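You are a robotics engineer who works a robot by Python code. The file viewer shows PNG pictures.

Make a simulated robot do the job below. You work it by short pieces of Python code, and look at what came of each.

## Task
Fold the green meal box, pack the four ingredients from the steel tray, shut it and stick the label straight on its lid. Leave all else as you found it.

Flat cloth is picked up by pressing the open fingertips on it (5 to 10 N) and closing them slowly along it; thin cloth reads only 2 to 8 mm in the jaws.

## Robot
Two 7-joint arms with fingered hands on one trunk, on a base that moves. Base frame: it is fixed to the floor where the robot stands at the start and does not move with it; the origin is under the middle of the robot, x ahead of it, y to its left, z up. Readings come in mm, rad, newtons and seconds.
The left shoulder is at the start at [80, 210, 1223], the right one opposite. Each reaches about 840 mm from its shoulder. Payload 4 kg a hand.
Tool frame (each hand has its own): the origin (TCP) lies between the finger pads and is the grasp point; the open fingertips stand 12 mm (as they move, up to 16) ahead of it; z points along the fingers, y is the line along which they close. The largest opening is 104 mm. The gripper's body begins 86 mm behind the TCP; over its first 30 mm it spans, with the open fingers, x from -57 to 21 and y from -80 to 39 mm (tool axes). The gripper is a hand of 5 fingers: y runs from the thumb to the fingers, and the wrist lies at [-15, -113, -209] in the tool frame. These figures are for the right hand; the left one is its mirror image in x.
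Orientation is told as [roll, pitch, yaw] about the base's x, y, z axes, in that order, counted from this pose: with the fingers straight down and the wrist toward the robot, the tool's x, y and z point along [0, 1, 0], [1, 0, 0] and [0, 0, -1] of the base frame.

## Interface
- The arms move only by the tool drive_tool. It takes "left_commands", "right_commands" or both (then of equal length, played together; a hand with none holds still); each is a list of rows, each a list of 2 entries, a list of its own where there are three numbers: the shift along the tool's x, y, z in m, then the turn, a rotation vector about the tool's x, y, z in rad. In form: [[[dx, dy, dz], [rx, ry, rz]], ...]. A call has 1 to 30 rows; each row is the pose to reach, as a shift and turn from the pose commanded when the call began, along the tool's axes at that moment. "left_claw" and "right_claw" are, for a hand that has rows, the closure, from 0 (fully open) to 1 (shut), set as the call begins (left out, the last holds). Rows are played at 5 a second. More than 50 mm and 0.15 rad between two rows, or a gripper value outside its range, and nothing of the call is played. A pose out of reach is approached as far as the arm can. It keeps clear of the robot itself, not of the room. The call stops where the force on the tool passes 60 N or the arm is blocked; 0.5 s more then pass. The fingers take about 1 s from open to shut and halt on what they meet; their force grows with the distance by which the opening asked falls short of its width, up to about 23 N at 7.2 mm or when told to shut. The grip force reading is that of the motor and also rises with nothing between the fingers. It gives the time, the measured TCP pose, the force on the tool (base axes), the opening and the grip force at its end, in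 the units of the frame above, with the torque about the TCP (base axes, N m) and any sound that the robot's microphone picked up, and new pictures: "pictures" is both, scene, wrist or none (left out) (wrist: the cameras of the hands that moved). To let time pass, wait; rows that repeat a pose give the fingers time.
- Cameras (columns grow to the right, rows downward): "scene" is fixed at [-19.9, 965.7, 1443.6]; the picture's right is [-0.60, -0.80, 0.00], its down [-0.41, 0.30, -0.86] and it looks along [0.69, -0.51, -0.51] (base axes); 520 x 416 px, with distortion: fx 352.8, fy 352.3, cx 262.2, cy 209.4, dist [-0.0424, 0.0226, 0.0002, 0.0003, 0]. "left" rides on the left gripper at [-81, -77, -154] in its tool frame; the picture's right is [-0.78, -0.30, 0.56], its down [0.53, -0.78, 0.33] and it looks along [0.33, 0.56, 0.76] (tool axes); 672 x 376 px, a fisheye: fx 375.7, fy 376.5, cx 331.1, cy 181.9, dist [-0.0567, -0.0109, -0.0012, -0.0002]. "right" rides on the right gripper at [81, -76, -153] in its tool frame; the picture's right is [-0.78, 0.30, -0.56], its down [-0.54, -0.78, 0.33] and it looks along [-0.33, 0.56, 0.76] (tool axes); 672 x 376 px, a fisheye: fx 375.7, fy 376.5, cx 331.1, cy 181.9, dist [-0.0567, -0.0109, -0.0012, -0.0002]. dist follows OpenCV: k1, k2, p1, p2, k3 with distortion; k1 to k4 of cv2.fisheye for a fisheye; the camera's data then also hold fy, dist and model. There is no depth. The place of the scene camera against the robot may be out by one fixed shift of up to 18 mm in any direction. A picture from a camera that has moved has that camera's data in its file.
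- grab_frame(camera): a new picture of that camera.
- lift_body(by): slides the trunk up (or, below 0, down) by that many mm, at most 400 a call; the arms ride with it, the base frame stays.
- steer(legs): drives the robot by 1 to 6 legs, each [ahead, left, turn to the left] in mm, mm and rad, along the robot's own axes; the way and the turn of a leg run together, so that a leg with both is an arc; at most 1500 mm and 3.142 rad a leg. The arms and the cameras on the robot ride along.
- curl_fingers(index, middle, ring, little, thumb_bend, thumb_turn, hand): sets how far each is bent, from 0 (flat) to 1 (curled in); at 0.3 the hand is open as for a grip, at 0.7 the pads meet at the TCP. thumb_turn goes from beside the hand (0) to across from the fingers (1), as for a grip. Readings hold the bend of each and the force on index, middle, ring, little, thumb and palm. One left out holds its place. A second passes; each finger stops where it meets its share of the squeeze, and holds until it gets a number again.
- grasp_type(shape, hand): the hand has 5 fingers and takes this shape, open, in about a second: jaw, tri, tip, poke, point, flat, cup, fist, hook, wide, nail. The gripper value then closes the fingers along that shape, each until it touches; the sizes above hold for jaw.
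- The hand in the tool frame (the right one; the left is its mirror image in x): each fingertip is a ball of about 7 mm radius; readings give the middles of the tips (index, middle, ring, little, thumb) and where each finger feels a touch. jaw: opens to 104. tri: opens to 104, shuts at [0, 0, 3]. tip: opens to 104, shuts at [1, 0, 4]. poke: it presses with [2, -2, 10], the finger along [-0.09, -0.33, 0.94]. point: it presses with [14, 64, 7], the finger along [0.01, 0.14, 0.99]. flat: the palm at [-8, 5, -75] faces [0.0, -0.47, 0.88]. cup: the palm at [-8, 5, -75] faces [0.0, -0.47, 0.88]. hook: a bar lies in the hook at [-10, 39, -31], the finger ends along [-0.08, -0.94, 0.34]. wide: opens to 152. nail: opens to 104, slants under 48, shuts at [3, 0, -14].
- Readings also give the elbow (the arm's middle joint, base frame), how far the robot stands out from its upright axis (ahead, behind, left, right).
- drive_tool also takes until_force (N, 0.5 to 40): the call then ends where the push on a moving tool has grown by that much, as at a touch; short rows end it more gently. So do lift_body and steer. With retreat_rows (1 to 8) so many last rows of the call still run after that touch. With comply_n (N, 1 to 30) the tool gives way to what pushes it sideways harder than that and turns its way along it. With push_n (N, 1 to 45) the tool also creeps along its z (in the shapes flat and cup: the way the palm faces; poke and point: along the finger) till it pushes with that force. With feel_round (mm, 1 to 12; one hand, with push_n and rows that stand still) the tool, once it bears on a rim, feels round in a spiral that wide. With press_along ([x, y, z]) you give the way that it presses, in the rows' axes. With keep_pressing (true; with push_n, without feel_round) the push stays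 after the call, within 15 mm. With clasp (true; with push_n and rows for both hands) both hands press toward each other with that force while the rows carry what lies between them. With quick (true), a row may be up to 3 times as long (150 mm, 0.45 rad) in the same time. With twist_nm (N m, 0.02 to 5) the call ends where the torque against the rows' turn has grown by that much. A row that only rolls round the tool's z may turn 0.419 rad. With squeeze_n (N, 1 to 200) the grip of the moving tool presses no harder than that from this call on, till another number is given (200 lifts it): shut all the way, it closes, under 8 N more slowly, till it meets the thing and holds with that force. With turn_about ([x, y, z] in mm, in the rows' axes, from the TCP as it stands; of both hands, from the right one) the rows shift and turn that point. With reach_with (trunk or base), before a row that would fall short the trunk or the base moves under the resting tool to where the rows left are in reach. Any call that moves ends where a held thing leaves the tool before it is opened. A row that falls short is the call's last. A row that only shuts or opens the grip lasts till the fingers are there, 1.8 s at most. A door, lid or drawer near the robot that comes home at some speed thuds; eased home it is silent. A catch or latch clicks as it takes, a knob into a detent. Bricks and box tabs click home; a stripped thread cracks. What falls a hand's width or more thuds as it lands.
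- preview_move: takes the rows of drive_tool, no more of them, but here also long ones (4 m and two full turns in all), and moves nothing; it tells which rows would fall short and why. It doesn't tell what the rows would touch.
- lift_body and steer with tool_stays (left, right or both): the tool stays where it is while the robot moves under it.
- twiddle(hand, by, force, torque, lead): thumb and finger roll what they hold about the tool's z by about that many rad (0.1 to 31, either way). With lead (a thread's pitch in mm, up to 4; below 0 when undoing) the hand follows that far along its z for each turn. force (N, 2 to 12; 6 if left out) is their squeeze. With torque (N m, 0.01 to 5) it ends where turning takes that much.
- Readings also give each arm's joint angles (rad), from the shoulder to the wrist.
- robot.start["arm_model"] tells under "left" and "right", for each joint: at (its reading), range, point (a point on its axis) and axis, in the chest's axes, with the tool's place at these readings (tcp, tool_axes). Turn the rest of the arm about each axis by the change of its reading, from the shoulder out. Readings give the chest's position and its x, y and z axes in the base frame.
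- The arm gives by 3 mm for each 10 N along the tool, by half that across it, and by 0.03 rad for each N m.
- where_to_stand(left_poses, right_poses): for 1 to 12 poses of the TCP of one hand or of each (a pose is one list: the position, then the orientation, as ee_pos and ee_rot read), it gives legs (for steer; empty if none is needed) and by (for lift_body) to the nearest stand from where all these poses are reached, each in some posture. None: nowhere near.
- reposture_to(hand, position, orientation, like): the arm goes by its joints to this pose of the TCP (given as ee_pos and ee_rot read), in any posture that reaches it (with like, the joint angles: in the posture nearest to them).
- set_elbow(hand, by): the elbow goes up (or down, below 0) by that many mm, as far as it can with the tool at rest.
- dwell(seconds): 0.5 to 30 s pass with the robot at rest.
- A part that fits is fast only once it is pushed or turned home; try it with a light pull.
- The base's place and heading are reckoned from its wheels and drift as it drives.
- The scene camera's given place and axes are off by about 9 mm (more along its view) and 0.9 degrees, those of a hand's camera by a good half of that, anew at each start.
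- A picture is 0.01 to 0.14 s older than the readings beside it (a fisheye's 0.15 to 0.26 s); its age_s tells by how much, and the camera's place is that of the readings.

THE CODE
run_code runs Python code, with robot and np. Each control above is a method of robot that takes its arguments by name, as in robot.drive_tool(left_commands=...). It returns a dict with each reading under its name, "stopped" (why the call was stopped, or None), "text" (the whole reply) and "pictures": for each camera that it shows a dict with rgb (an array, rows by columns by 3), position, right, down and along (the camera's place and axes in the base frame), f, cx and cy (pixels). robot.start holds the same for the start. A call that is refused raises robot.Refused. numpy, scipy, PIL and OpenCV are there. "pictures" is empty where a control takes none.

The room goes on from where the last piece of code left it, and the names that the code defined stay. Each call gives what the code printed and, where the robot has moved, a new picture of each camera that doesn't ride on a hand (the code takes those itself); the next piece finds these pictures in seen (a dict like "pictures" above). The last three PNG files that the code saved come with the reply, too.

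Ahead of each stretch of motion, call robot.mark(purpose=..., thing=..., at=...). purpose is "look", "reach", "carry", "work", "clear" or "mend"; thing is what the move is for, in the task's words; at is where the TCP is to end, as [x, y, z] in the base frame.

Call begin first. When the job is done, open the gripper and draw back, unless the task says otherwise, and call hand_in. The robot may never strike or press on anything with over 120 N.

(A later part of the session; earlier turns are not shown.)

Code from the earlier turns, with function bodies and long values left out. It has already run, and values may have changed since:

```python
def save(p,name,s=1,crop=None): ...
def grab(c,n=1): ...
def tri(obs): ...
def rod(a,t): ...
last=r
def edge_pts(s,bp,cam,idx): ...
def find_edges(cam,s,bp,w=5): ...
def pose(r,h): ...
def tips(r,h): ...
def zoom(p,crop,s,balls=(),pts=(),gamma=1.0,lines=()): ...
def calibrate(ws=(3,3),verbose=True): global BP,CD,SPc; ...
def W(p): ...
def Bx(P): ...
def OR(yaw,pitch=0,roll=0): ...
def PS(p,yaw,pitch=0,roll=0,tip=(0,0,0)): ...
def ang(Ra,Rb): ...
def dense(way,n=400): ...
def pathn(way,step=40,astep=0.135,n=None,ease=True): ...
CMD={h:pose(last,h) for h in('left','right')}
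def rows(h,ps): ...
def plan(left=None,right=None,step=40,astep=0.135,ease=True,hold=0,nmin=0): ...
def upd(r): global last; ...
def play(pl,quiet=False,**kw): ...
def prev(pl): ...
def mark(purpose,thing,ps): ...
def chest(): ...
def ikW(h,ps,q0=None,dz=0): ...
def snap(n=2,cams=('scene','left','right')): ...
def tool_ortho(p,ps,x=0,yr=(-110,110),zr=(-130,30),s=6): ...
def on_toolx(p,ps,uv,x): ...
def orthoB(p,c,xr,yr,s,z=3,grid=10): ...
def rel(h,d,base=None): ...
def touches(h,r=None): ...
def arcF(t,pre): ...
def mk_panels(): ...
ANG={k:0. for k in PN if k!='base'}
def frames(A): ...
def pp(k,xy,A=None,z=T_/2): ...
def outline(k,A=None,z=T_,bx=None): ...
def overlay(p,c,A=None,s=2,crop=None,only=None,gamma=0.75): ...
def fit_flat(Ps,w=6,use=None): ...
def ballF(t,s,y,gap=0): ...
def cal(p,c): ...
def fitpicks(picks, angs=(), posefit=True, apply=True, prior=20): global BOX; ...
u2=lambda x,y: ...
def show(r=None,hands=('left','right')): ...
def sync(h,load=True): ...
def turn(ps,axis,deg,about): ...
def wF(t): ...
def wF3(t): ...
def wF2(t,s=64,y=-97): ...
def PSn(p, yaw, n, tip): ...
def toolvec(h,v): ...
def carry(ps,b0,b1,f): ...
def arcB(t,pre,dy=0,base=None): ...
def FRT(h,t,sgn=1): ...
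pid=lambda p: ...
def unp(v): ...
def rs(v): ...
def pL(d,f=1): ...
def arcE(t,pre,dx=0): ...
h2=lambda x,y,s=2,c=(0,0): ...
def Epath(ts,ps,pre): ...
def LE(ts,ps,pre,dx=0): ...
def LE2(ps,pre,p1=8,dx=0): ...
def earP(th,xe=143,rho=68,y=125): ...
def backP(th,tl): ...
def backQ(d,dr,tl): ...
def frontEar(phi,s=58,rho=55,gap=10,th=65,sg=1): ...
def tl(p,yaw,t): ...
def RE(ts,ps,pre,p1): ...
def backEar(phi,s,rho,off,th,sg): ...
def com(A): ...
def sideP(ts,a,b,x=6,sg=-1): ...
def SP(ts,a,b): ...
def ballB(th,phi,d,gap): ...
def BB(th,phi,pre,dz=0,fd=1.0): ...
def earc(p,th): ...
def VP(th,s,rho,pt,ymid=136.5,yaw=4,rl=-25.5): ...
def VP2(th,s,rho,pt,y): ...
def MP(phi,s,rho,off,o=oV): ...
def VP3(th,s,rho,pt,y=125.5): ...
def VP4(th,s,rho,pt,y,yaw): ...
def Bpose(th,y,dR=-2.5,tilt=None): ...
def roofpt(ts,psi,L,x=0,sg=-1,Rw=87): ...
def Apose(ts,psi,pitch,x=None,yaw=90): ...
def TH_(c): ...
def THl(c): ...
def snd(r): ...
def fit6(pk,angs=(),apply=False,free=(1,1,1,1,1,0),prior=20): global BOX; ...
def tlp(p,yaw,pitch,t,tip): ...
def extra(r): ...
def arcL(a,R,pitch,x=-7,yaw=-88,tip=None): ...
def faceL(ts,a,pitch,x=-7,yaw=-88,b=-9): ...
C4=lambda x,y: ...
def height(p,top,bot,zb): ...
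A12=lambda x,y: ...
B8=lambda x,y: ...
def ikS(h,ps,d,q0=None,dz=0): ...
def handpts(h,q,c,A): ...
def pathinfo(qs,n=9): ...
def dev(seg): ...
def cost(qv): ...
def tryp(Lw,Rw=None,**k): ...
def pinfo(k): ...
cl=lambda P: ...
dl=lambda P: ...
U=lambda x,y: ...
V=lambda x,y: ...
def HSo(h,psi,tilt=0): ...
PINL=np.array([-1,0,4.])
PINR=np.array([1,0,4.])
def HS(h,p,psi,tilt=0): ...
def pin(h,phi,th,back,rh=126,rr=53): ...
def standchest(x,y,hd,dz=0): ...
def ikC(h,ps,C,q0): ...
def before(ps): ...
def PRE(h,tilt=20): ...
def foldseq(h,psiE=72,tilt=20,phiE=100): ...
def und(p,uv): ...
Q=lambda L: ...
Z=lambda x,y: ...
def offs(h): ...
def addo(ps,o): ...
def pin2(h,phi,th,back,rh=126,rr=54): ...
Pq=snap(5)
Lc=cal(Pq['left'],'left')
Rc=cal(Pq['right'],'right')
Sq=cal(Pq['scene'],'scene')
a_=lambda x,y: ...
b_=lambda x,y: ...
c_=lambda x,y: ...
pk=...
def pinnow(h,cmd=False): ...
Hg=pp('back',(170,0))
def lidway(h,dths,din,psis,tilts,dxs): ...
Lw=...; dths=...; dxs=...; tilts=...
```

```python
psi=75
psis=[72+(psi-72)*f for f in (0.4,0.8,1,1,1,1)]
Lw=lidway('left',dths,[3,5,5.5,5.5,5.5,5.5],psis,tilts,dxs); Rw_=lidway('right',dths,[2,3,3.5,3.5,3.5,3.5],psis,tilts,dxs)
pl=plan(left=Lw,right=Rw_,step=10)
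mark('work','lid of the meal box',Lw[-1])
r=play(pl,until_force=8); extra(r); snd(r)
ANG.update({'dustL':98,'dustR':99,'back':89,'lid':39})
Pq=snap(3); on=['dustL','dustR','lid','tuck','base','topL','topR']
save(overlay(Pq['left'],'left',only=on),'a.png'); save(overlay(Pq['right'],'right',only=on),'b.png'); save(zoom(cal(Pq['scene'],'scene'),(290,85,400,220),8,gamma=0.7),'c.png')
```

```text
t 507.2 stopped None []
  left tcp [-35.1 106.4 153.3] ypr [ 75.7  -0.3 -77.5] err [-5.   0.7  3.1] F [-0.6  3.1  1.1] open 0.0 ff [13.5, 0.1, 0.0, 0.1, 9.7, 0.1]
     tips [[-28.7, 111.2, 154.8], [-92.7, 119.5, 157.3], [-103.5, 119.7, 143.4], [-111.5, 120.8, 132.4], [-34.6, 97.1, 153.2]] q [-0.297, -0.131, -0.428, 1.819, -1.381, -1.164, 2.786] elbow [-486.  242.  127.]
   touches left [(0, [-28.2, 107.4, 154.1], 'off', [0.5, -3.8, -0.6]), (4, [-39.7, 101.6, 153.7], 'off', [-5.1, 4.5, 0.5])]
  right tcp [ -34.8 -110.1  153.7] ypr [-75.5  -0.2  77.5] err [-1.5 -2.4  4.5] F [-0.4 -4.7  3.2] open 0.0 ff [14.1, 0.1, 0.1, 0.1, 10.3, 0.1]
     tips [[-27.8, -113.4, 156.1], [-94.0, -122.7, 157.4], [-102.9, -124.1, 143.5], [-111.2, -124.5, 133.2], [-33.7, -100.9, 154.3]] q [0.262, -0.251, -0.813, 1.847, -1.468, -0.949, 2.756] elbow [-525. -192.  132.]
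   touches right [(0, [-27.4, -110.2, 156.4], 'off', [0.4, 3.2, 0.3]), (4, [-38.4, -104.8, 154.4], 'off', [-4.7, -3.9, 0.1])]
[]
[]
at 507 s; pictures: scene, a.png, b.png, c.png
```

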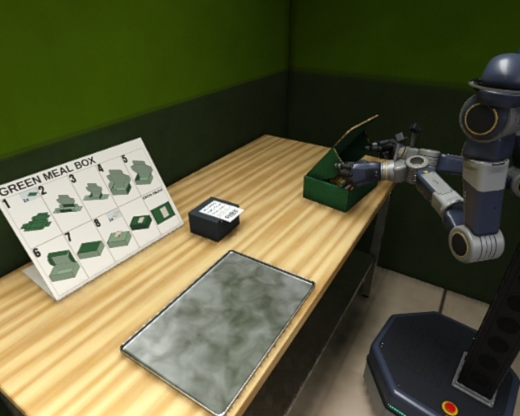

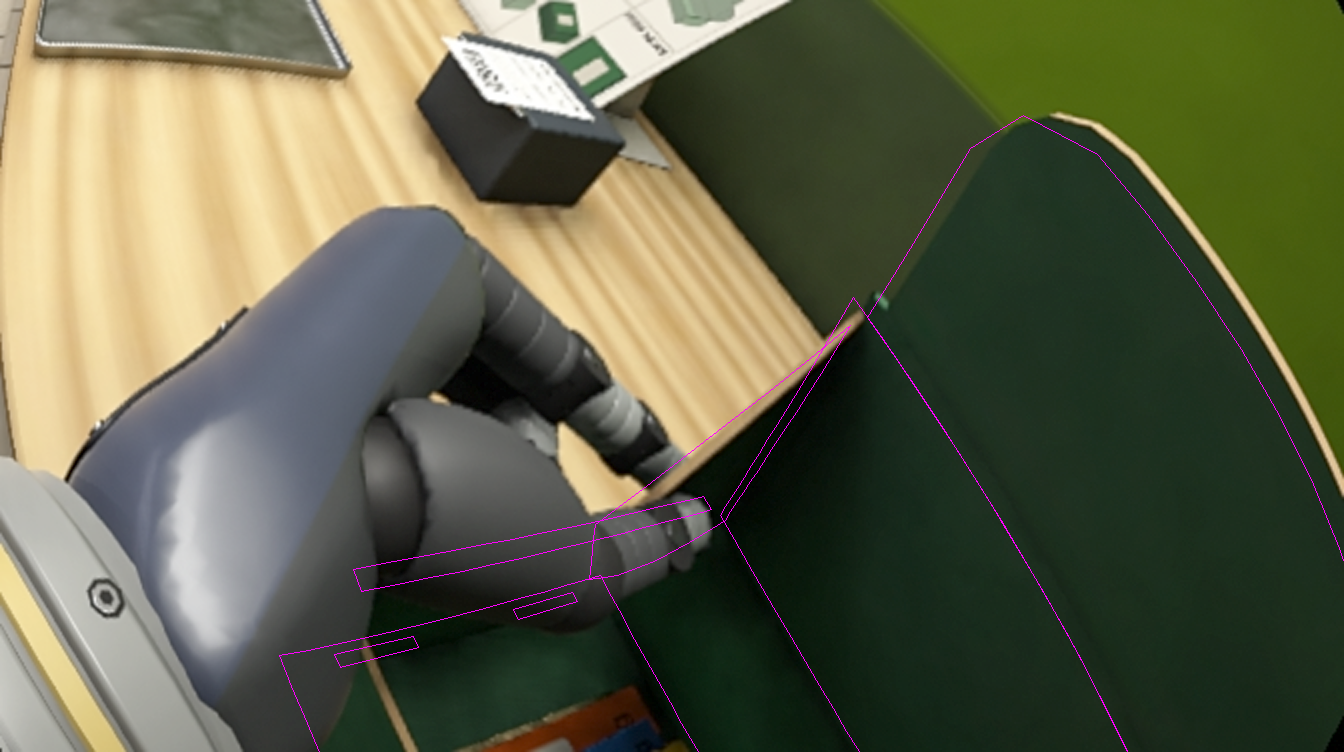

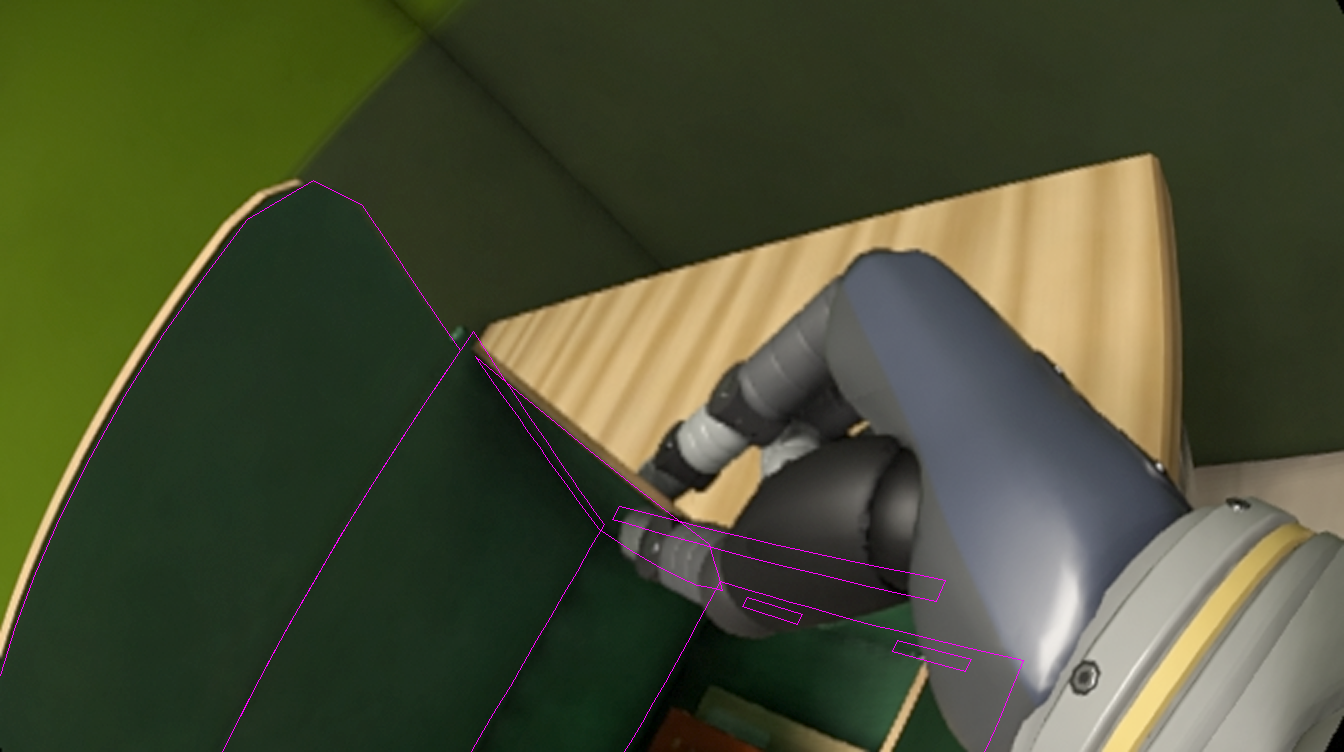

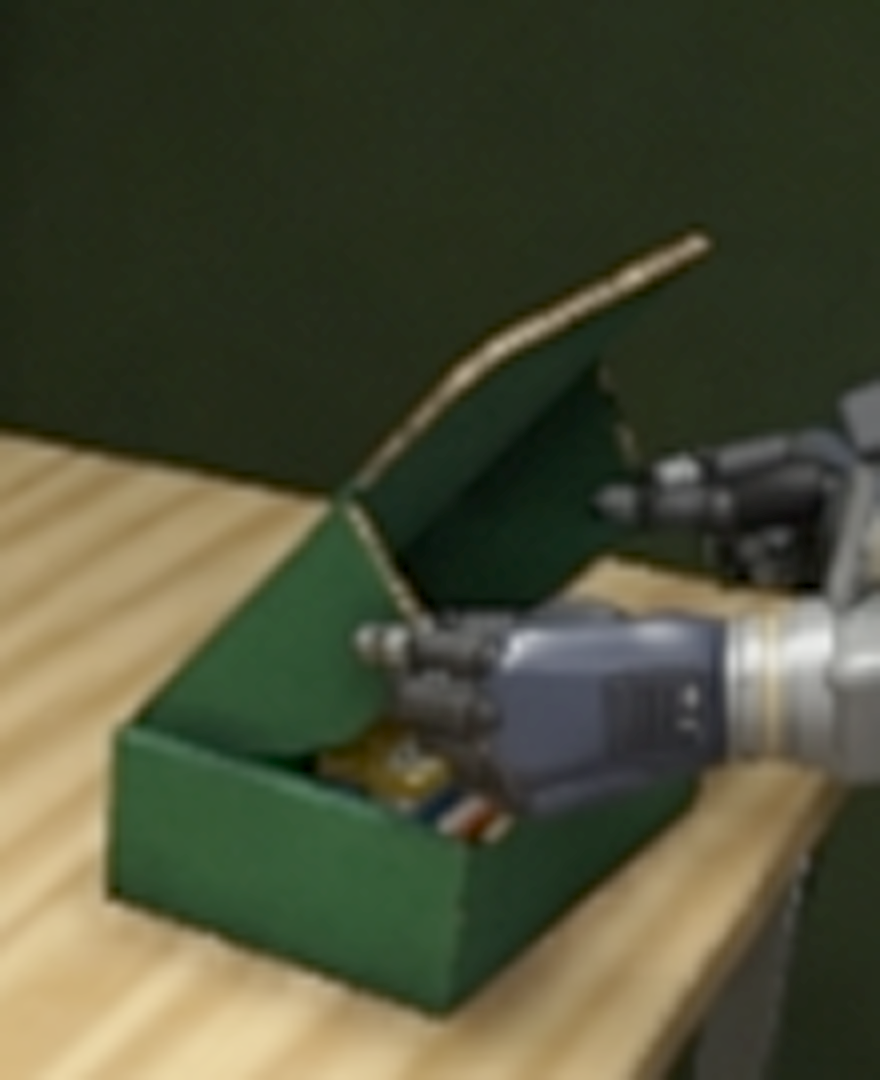

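```python
Pq=snap(8); Lc=cal(Pq['left'],'left'); Rc=cal(Pq['right'],'right'); Sq=cal(Pq['scene'],'scene')
pk=[('left',Pq['left'],'lid',(340,118.5),1.5,h2(879,299)),('right',Pq['right'],'lid',(340,-118.5),1.5,h2(458,332)),('scene',Pq['scene'],'lid',(340,118.5),1.5,c_(347,497)),
    ('left',Pq['left'],'dustL',(307,191),1.5,h2(652,493)),('right',Pq['right'],'dustR',(307,-191),1.5,h2(677,508)),
    ('scene',Pq['scene'],'base',(87.5,128),0,c_(107,899)),('scene',Pq['scene'],'base',(-87.5,128),0,c_(440,1021)),('scene',Pq['scene'],'base',(-87.5,-128),0,c_(696,808))]
v=fit6(pk,('lid','back','dustL','dustR'),free=(1,1,1,0,0,0),prior=5)
save(zoom(Rc,(200,150,500,376),4,gamma=0.4),'a.png'); save(zoom(Sq,(320,115,400,200),12,gamma=0.45),'b.png'); save(zoom(Lc,(160,130,672,376),2.5,gamma=0.45),'c.png')
```

```text
dx,dy,yaw,roll,pitch,dz [ 1.36  0.19 -1.09  0.    0.    0.  ] {'lid': 51.6, 'back': 75.6, 'dustL': 96.4, 'dustR': 93.7} res [4.9 6.2 6.  5.1 3.3 1.8 1.5 1. ]
at 507 s; pictures: a.png, b.png, c.png
```

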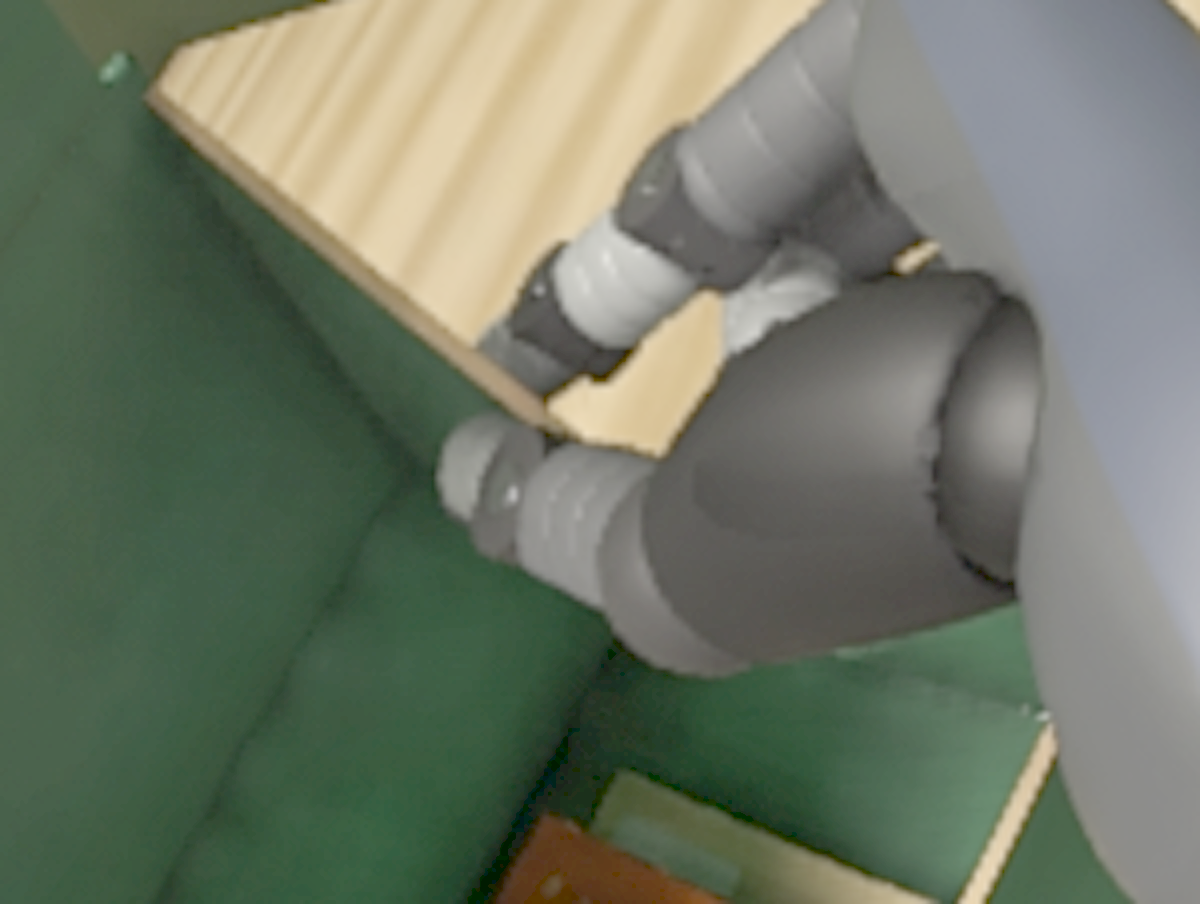

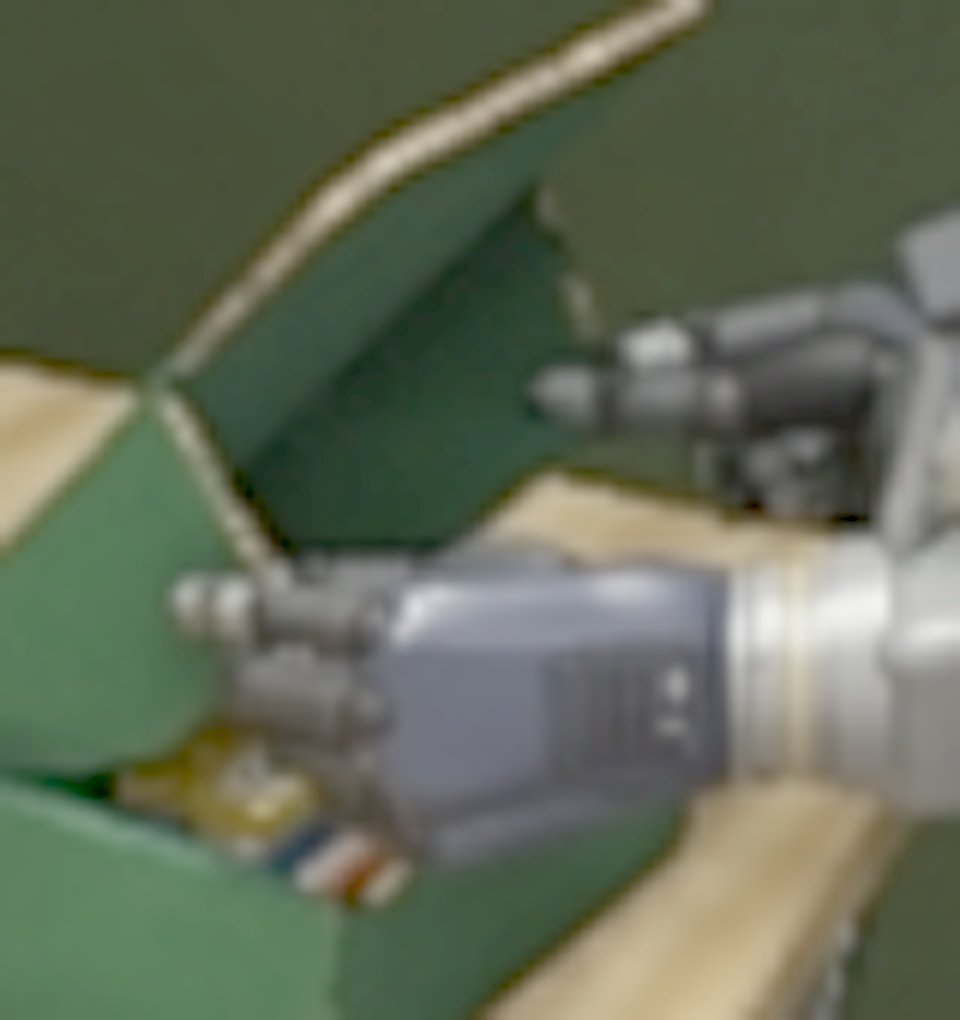

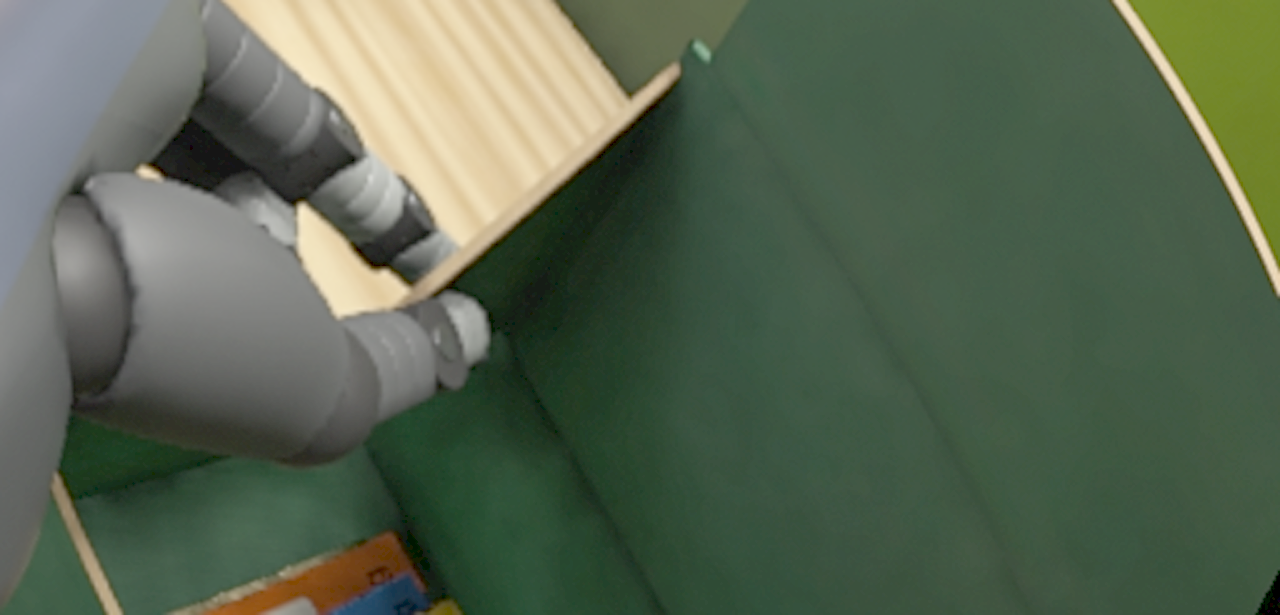

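```python
d_=lambda x,y:h2(x,y,12,(320,115))
for k,ob in [('lidL',[(Lc,h2(879,299)),(Sq,d_(155,385))]),('lidR',[(Rc,h2(458,332)),(Sq,d_(545,160))]),('dustL corner',[(Lc,h2(652,493)),(Sq,d_(290,590))])]:
    X,e=tri(ob); print(k,Bx(X).round(1),e)
for th in (35,39,43):
    A=dict(ANG); A.update(lid=th,back=89); print(th,pp('lid',(340,118.5),A).round(1),pp('dustL',(307,191),A).round(1))
save(overlay(Pq['scene'],'scene',s=8,crop=(290,85,400,220),only=['dustL','dustR','lid','tuck','base','topL','topR','front']),'a.png')
```

```text
lidL [ -9.9 116.  218.4] [2.1, 2.1]
lidR [ -12.7 -116.3  220.3] [1.0, 1.0]
dustL corner [-50.3 102.6 163.3] [0.7, 0.7]
35 [ -6.6 118.5 225.4] [-49.7 105.6 156.5]
39 [-16.2 118.5 218.4] [-54.4 105.6 146.7]
43 [-25.3 118.5 210.8] [-58.4 105.6 136.6]
at 507 s; pictures: a.png
```

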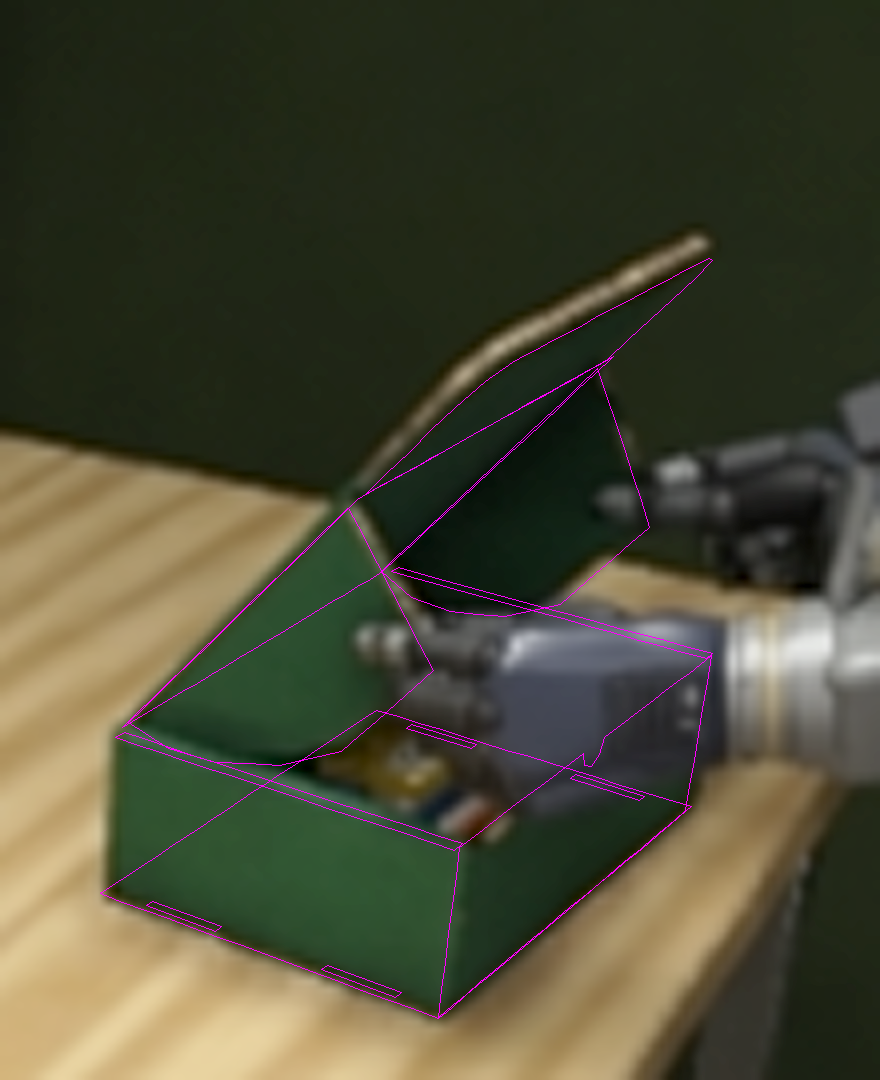

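```python
ANG.update({'lid':37.8,'back':88.6,'dustL':90,'dustR':96})
HG=np.array([89,0,84.5]); LL=168.5
def uv_(a): a=np.radians(a); return np.array([np.cos(a),0,np.sin(a)])
def crease(th): return HG+LL*uv_(90+th)
def thumbpt(th,phi,r,y=20,gap=0): return crease(th)+r*uv_(90+th+phi)+(9+gap)*uv_(th+phi)+np.array([0,y,0])
print(crease(36.5))
p,R=CMD['left']
W1=(p-R[:,2]*42+[0,0,2],R)
W2=HS('left',(-75,205,205),45,40)
W3=PS((30,170,285),12,-6,-18)
W4=PS(thumbpt(36.5,0,55,gap=20),0,-6,0,tip=TH_(0))
FT=[PS(thumbpt(36.5,ph,55-15*ph/114),0,-6,0,tip=TH_(0)) for ph in (0,15,30,45,60,70)]
r=robot.preview_move(left_commands=rows('left',[W1,W2,W3,W4]+FT)); print(r['text'].split('\n')[0])
print([Bx(w[0]).round(0).tolist() for w in [W1,W2,W3,W4]+FT])
```

```text
[-11.23   0.   219.95]
every row is in reach
[[-70.0, 116.0, 162.0], [-76.0, 209.0, 206.0], [30.0, 170.0, 285.0], [39.0, 20.0, 290.0], [23.0, 20.0, 278.0], [12.0, 20.0, 268.0], [5.0, 20.0, 257.0], [1.0, 20.0, 244.0], [0.0, 20.0, 232.0], [2.0, 20.0, 224.0]]
at 507 s; pictures: scene
```

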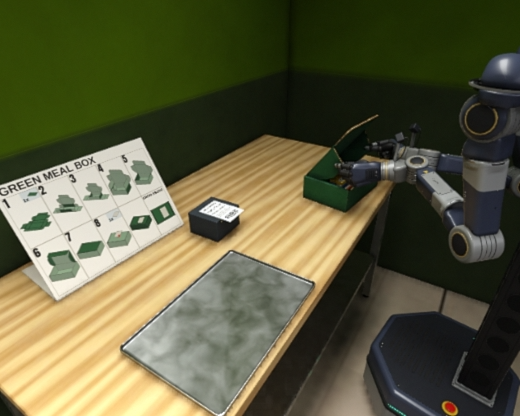

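```python
pl=plan(left=[W1,W2],step=30)
n=len(pl['left']); pl['left']=[CMD['left']]*2+pl['left']; pl['right']=[rel('right',(0,-1.5,0))]+[rel('right',(0,-3,0))]*(n+1)
mark('clear','left side flap',W2)
r=play(pl,left_claw=0.6); extra(r)
save(zoom(cal(grab('scene',3),'scene'),(290,85,400,220),7,gamma=0.7),'c.png')
if not r['stopped']:
    mark('reach','front tuck of the lid',W4)
    r=upd(robot.grasp_type(shape='jaw',hand='left'))
    pl=plan(left=[W3,W4],step=36); r=play(pl,left_claw=0.0); extra(r); show(r,('right',))
    Pq=snap(3); on=['dustL','dustR','lid','tuck','base','front']
    save(overlay(Pq['left'],'left',only=on),'a.png'); save(overlay(Pq['scene'],'scene',s=7,crop=(290,70,410,220),only=on),'b.png')
```

```text
t 510.4 stopped None []
  left tcp [-76.9 208.1 204.8] ypr [ 45.    0.2 -50.1] err [-1.3 -0.9 -1.4] F [-0.5  0.2  0.7] open 43.1 ff [0.0, 0.1, 0.1, 0.0, 0.0, 0.1]
     tips [[-54.9, 225.2, 202.2], [-109.0, 234.5, 227.5], [-122.8, 244.4, 221.0], [-133.5, 251.4, 216.9], [-95.2, 186.8, 203.4]] q [-0.244, -0.168, 0.417, 2.388, 0.192, -1.204, 1.009] elbow [-500.  229.  130.]
  right tcp [ -35.7 -114.4  152.6] ypr [-75.5  -0.3  77.6] err [-2.4 -3.7  3.4] F [-1.  -3.1  2.3] open 0.0 ff [11.8, 0.0, 0.0, 0.1, 9.2, 0.1]
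     tips [[-28.8, -117.7, 155.0], [-95.0, -127.0, 156.2], [-103.8, -128.5, 142.3], [-112.1, -128.9, 132.0], [-34.4, -104.1, 154.3]] q [0.262, -0.258, -0.798, 1.852, -1.468, -0.929, 2.752] elbow [-532. -192.  133.]
   touches right [(0, [-28.9, -113.6, 155.4], 'off', [-0.1, 4.1, 0.4]), (4, [-37.7, -110.3, 153.7], 'off', [-3.3, -6.2, -0.6])]
[]
t 515.1 stopped None []
  left tcp [ 36.7  20.1 289.7] ypr [ 0.1 -5.9  0. ] err [-2.2  0.1  0. ] F [ 0.5  0.1 -0.9] open 100.7 ff [0.1, 0.0, 0.0, 0.0, 0.0, 0.1]
     tips [[94.4, 13.7, 292.5], [95.8, 30.8, 292.5], [95.7, 47.1, 295.0], [92.8, 63.3, 316.0], [-22.1, 20.4, 281.4]] q [-0.398, 0.941, -0.12, 1.613, -0.253, -1.866, 0.354] elbow [-222.  129.  226.]
[]
t 515.1 stopped None []
  right tcp [ -35.4 -113.2  153.1] ypr [-75.4  -0.2  77.5] err [-2.1 -2.5  3.9] F [-1.3 -1.6  2.1] open 0.0 ff [11.6, 0.0, 0.0, 0.1, 9.4, 0.1]
     tips [[-28.4, -116.6, 155.5], [-94.6, -125.9, 156.8], [-103.4, -127.4, 142.9], [-111.8, -127.8, 132.7], [-34.0, -102.9, 154.8]] q [0.262, -0.262, -0.796, 1.854, -1.468, -0.927, 2.751] elbow [-528. -192.  134.]
   touches right [(0, [-28.8, -112.7, 155.7], 'off', [-0.3, 3.8, 0.1]), (4, [-35.3, -108.3, 154.1], 'off', [-1.3, -5.4, -0.6])]
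at 515 s; pictures: scene, c.png, a.png, b.png
```

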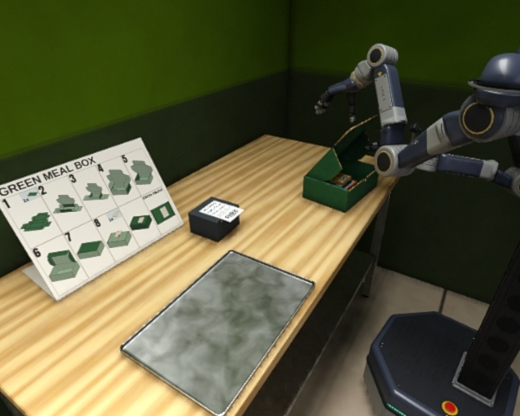

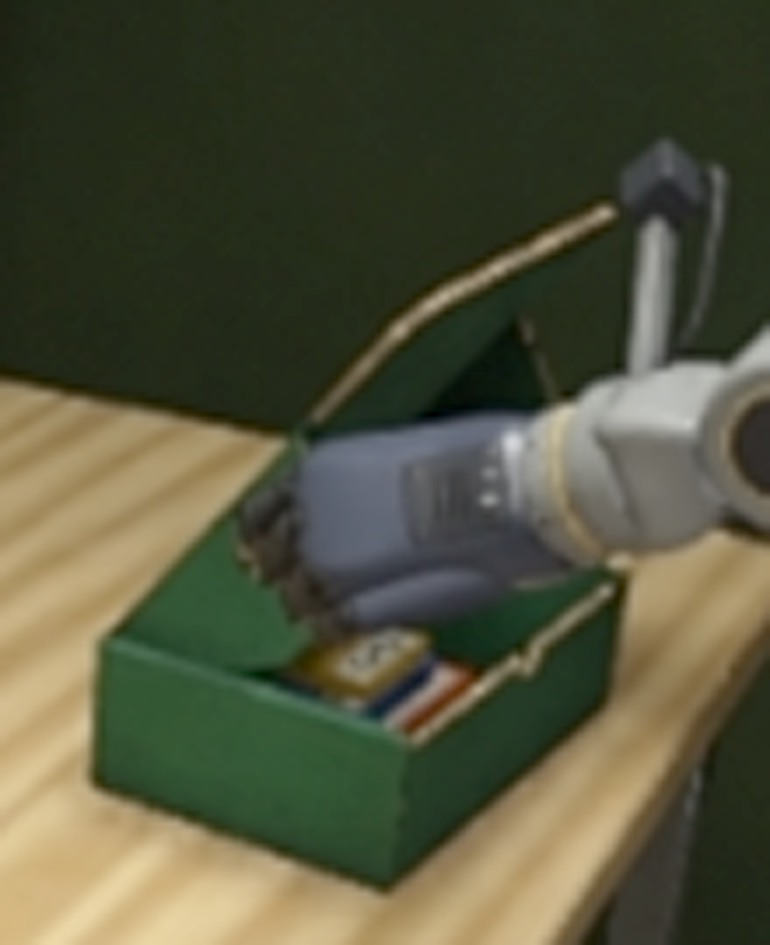

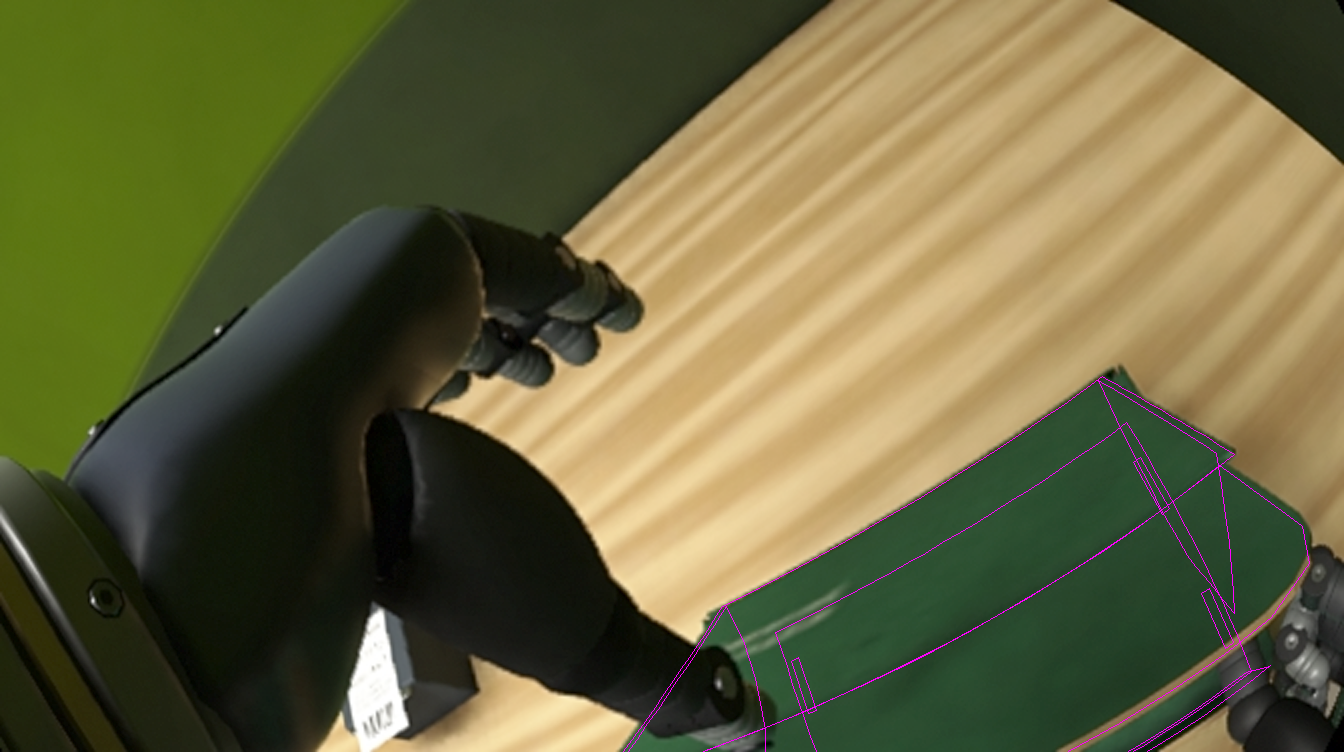

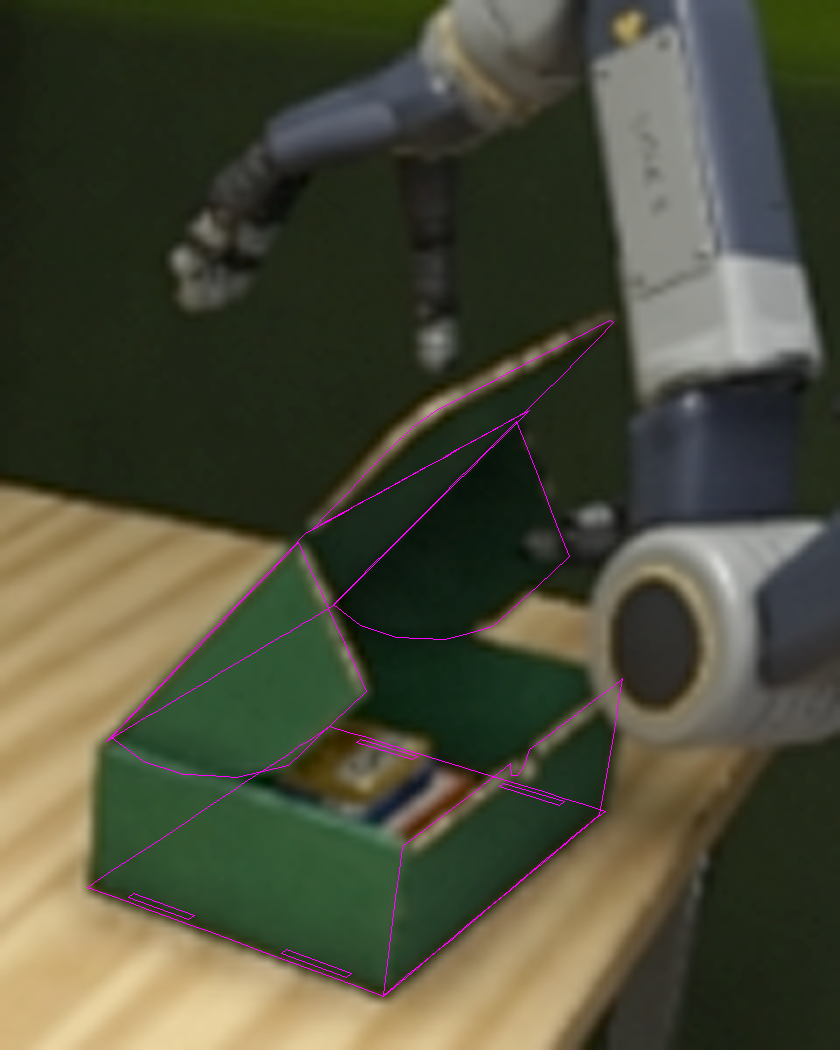

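```python
o=offs('left')
pl=plan(left=[addo(w,o) for w in FT],step=10)
mark('work','front tuck of the lid',FT[-1])
r=play(pl,until_force=10); extra(r); show(r,('right',))
ANG['tuck']=70
Pq=snap(3); on=['dustL','dustR','lid','tuck','base','front']
save(overlay(Pq['left'],'left',only=on),'a.png'); save(overlay(Pq['scene'],'scene',s=7,crop=(290,70,410,220),only=on),'b.png'); save(overlay(Pq['right'],'right',only=on),'c.png')
```

```text
t 518.8 stopped None []
  left tcp [  0.7  17.8 226.6] ypr [-0.2 -5.  -0.2] err [-3.2 -2.1  2.8] F [-2.5  1.6  6.9] open 91.7 ff [0.0, 0.0, 0.0, 0.0, 7.6, 0.1]
     tips [[58.4, 11.0, 228.6], [59.9, 28.1, 228.5], [60.0, 44.4, 230.9], [57.5, 60.7, 251.9], [-57.0, 17.4, 220.2]] q [-0.421, 0.71, -0.15, 1.756, -0.283, -1.808, 0.415] elbow [-268.  146.  180.]
   touches left [(4, [-61.3, 19.7, 213.8], 'off', [-4.3, 2.3, -6.4])]
[]
t 518.8 stopped None []
  right tcp [ -34.4 -112.1  148.3] ypr [-75.1  -0.3  77. ] err [-1.1 -1.4 -0.9] F [ 2.  -0.8 -4.2] open 0.0 ff [10.8, 0.0, 0.0, 0.0, 9.3, 0.1]
     tips [[-29.1, -113.9, 149.1], [-93.5, -125.1, 152.5], [-102.5, -126.7, 138.7], [-110.9, -127.2, 128.5], [-32.9, -101.8, 147.1]] q [0.264, -0.257, -0.798, 1.845, -1.461, -0.927, 2.749] elbow [-525. -197.  132.]
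   touches right [(0, [-30.3, -109.8, 149.3], 'off', [-1.2, 4.1, 0.2]), (4, [-33.0, -106.7, 147.2], 'off', [-0.2, -4.9, 0.1])]
at 519 s; pictures: scene, a.png, b.png, c.png
```

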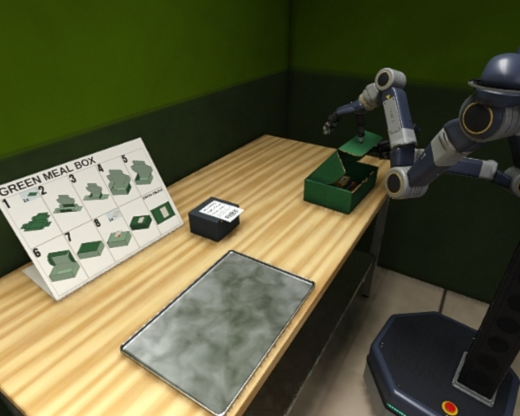

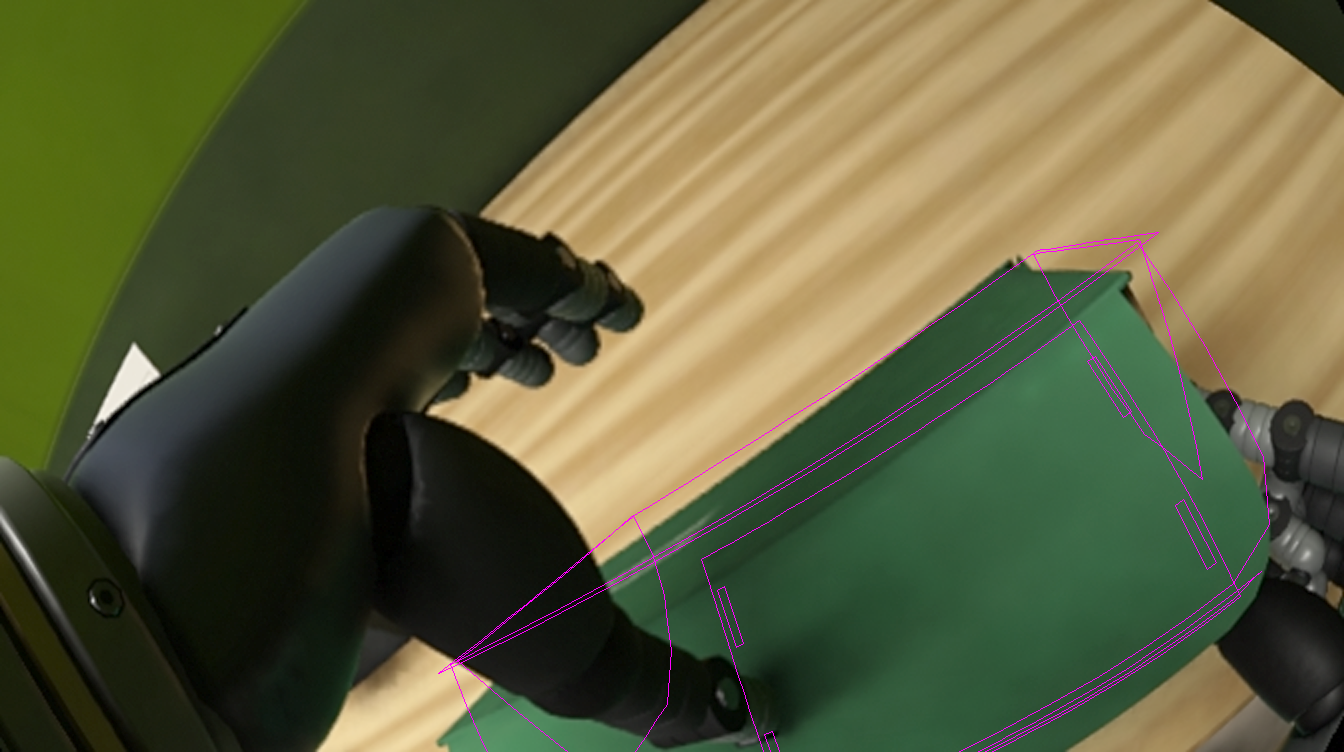

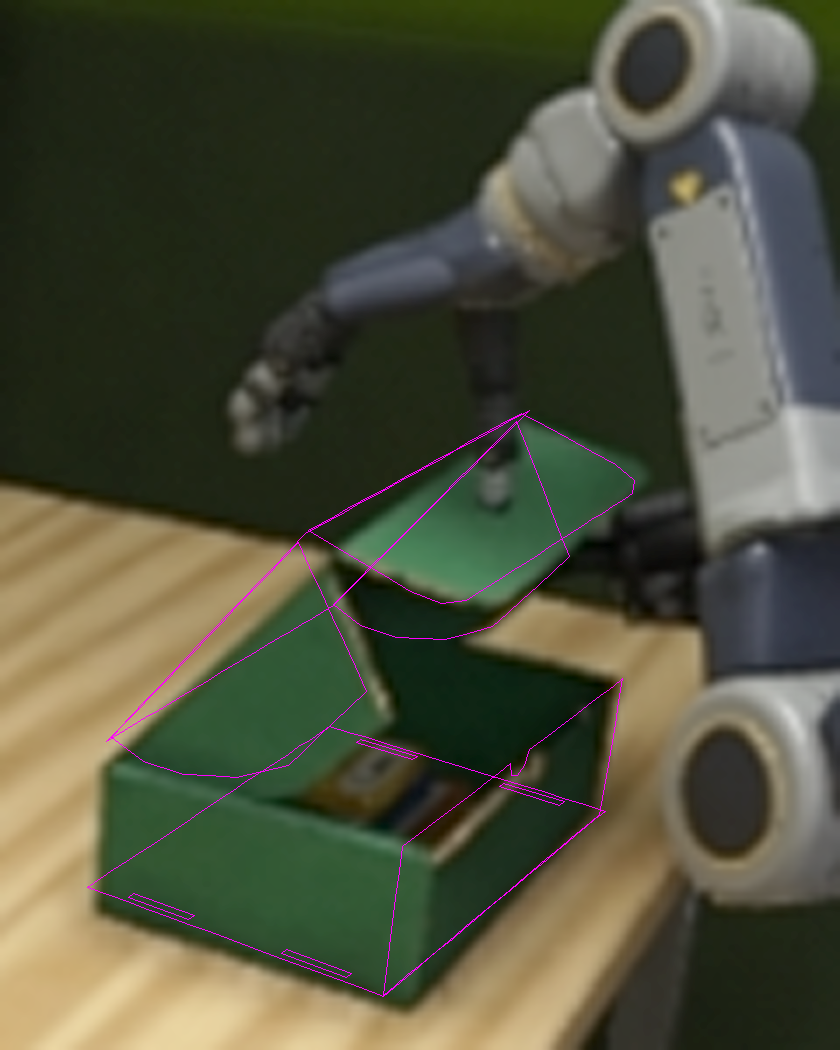

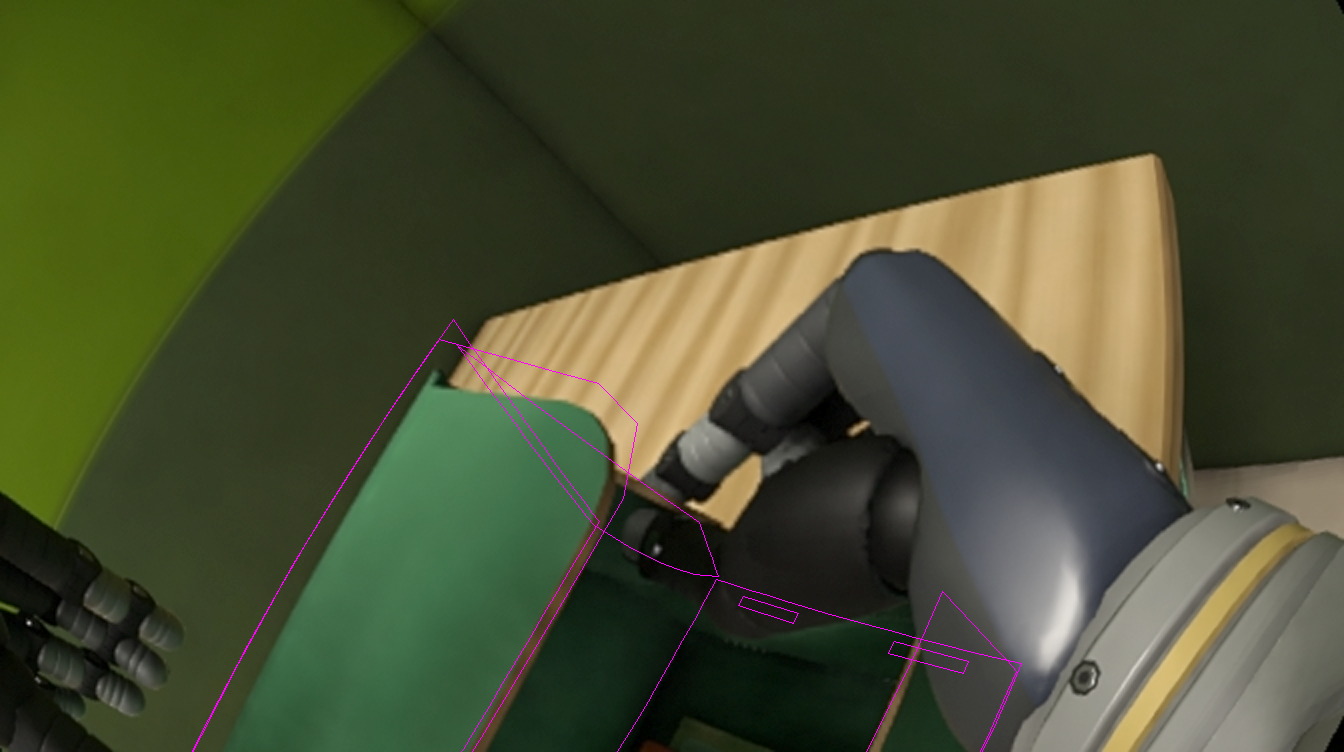

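```python
Pq=snap(6); Lc=cal(Pq['left'],'left'); Rc=cal(Pq['right'],'right'); Sq=cal(Pq['scene'],'scene')
save(zoom(Sq,(295,115,400,220),10,gamma=0.6),'a.png'); save(zoom(Rc,(170,160,530,376),3.5,gamma=0.5),'b.png'); save(zoom(Lc,(200,110,672,376),3,gamma=0.6),'c.png')
```

```text
at 521 s; pictures: a.png, b.png, c.png
```

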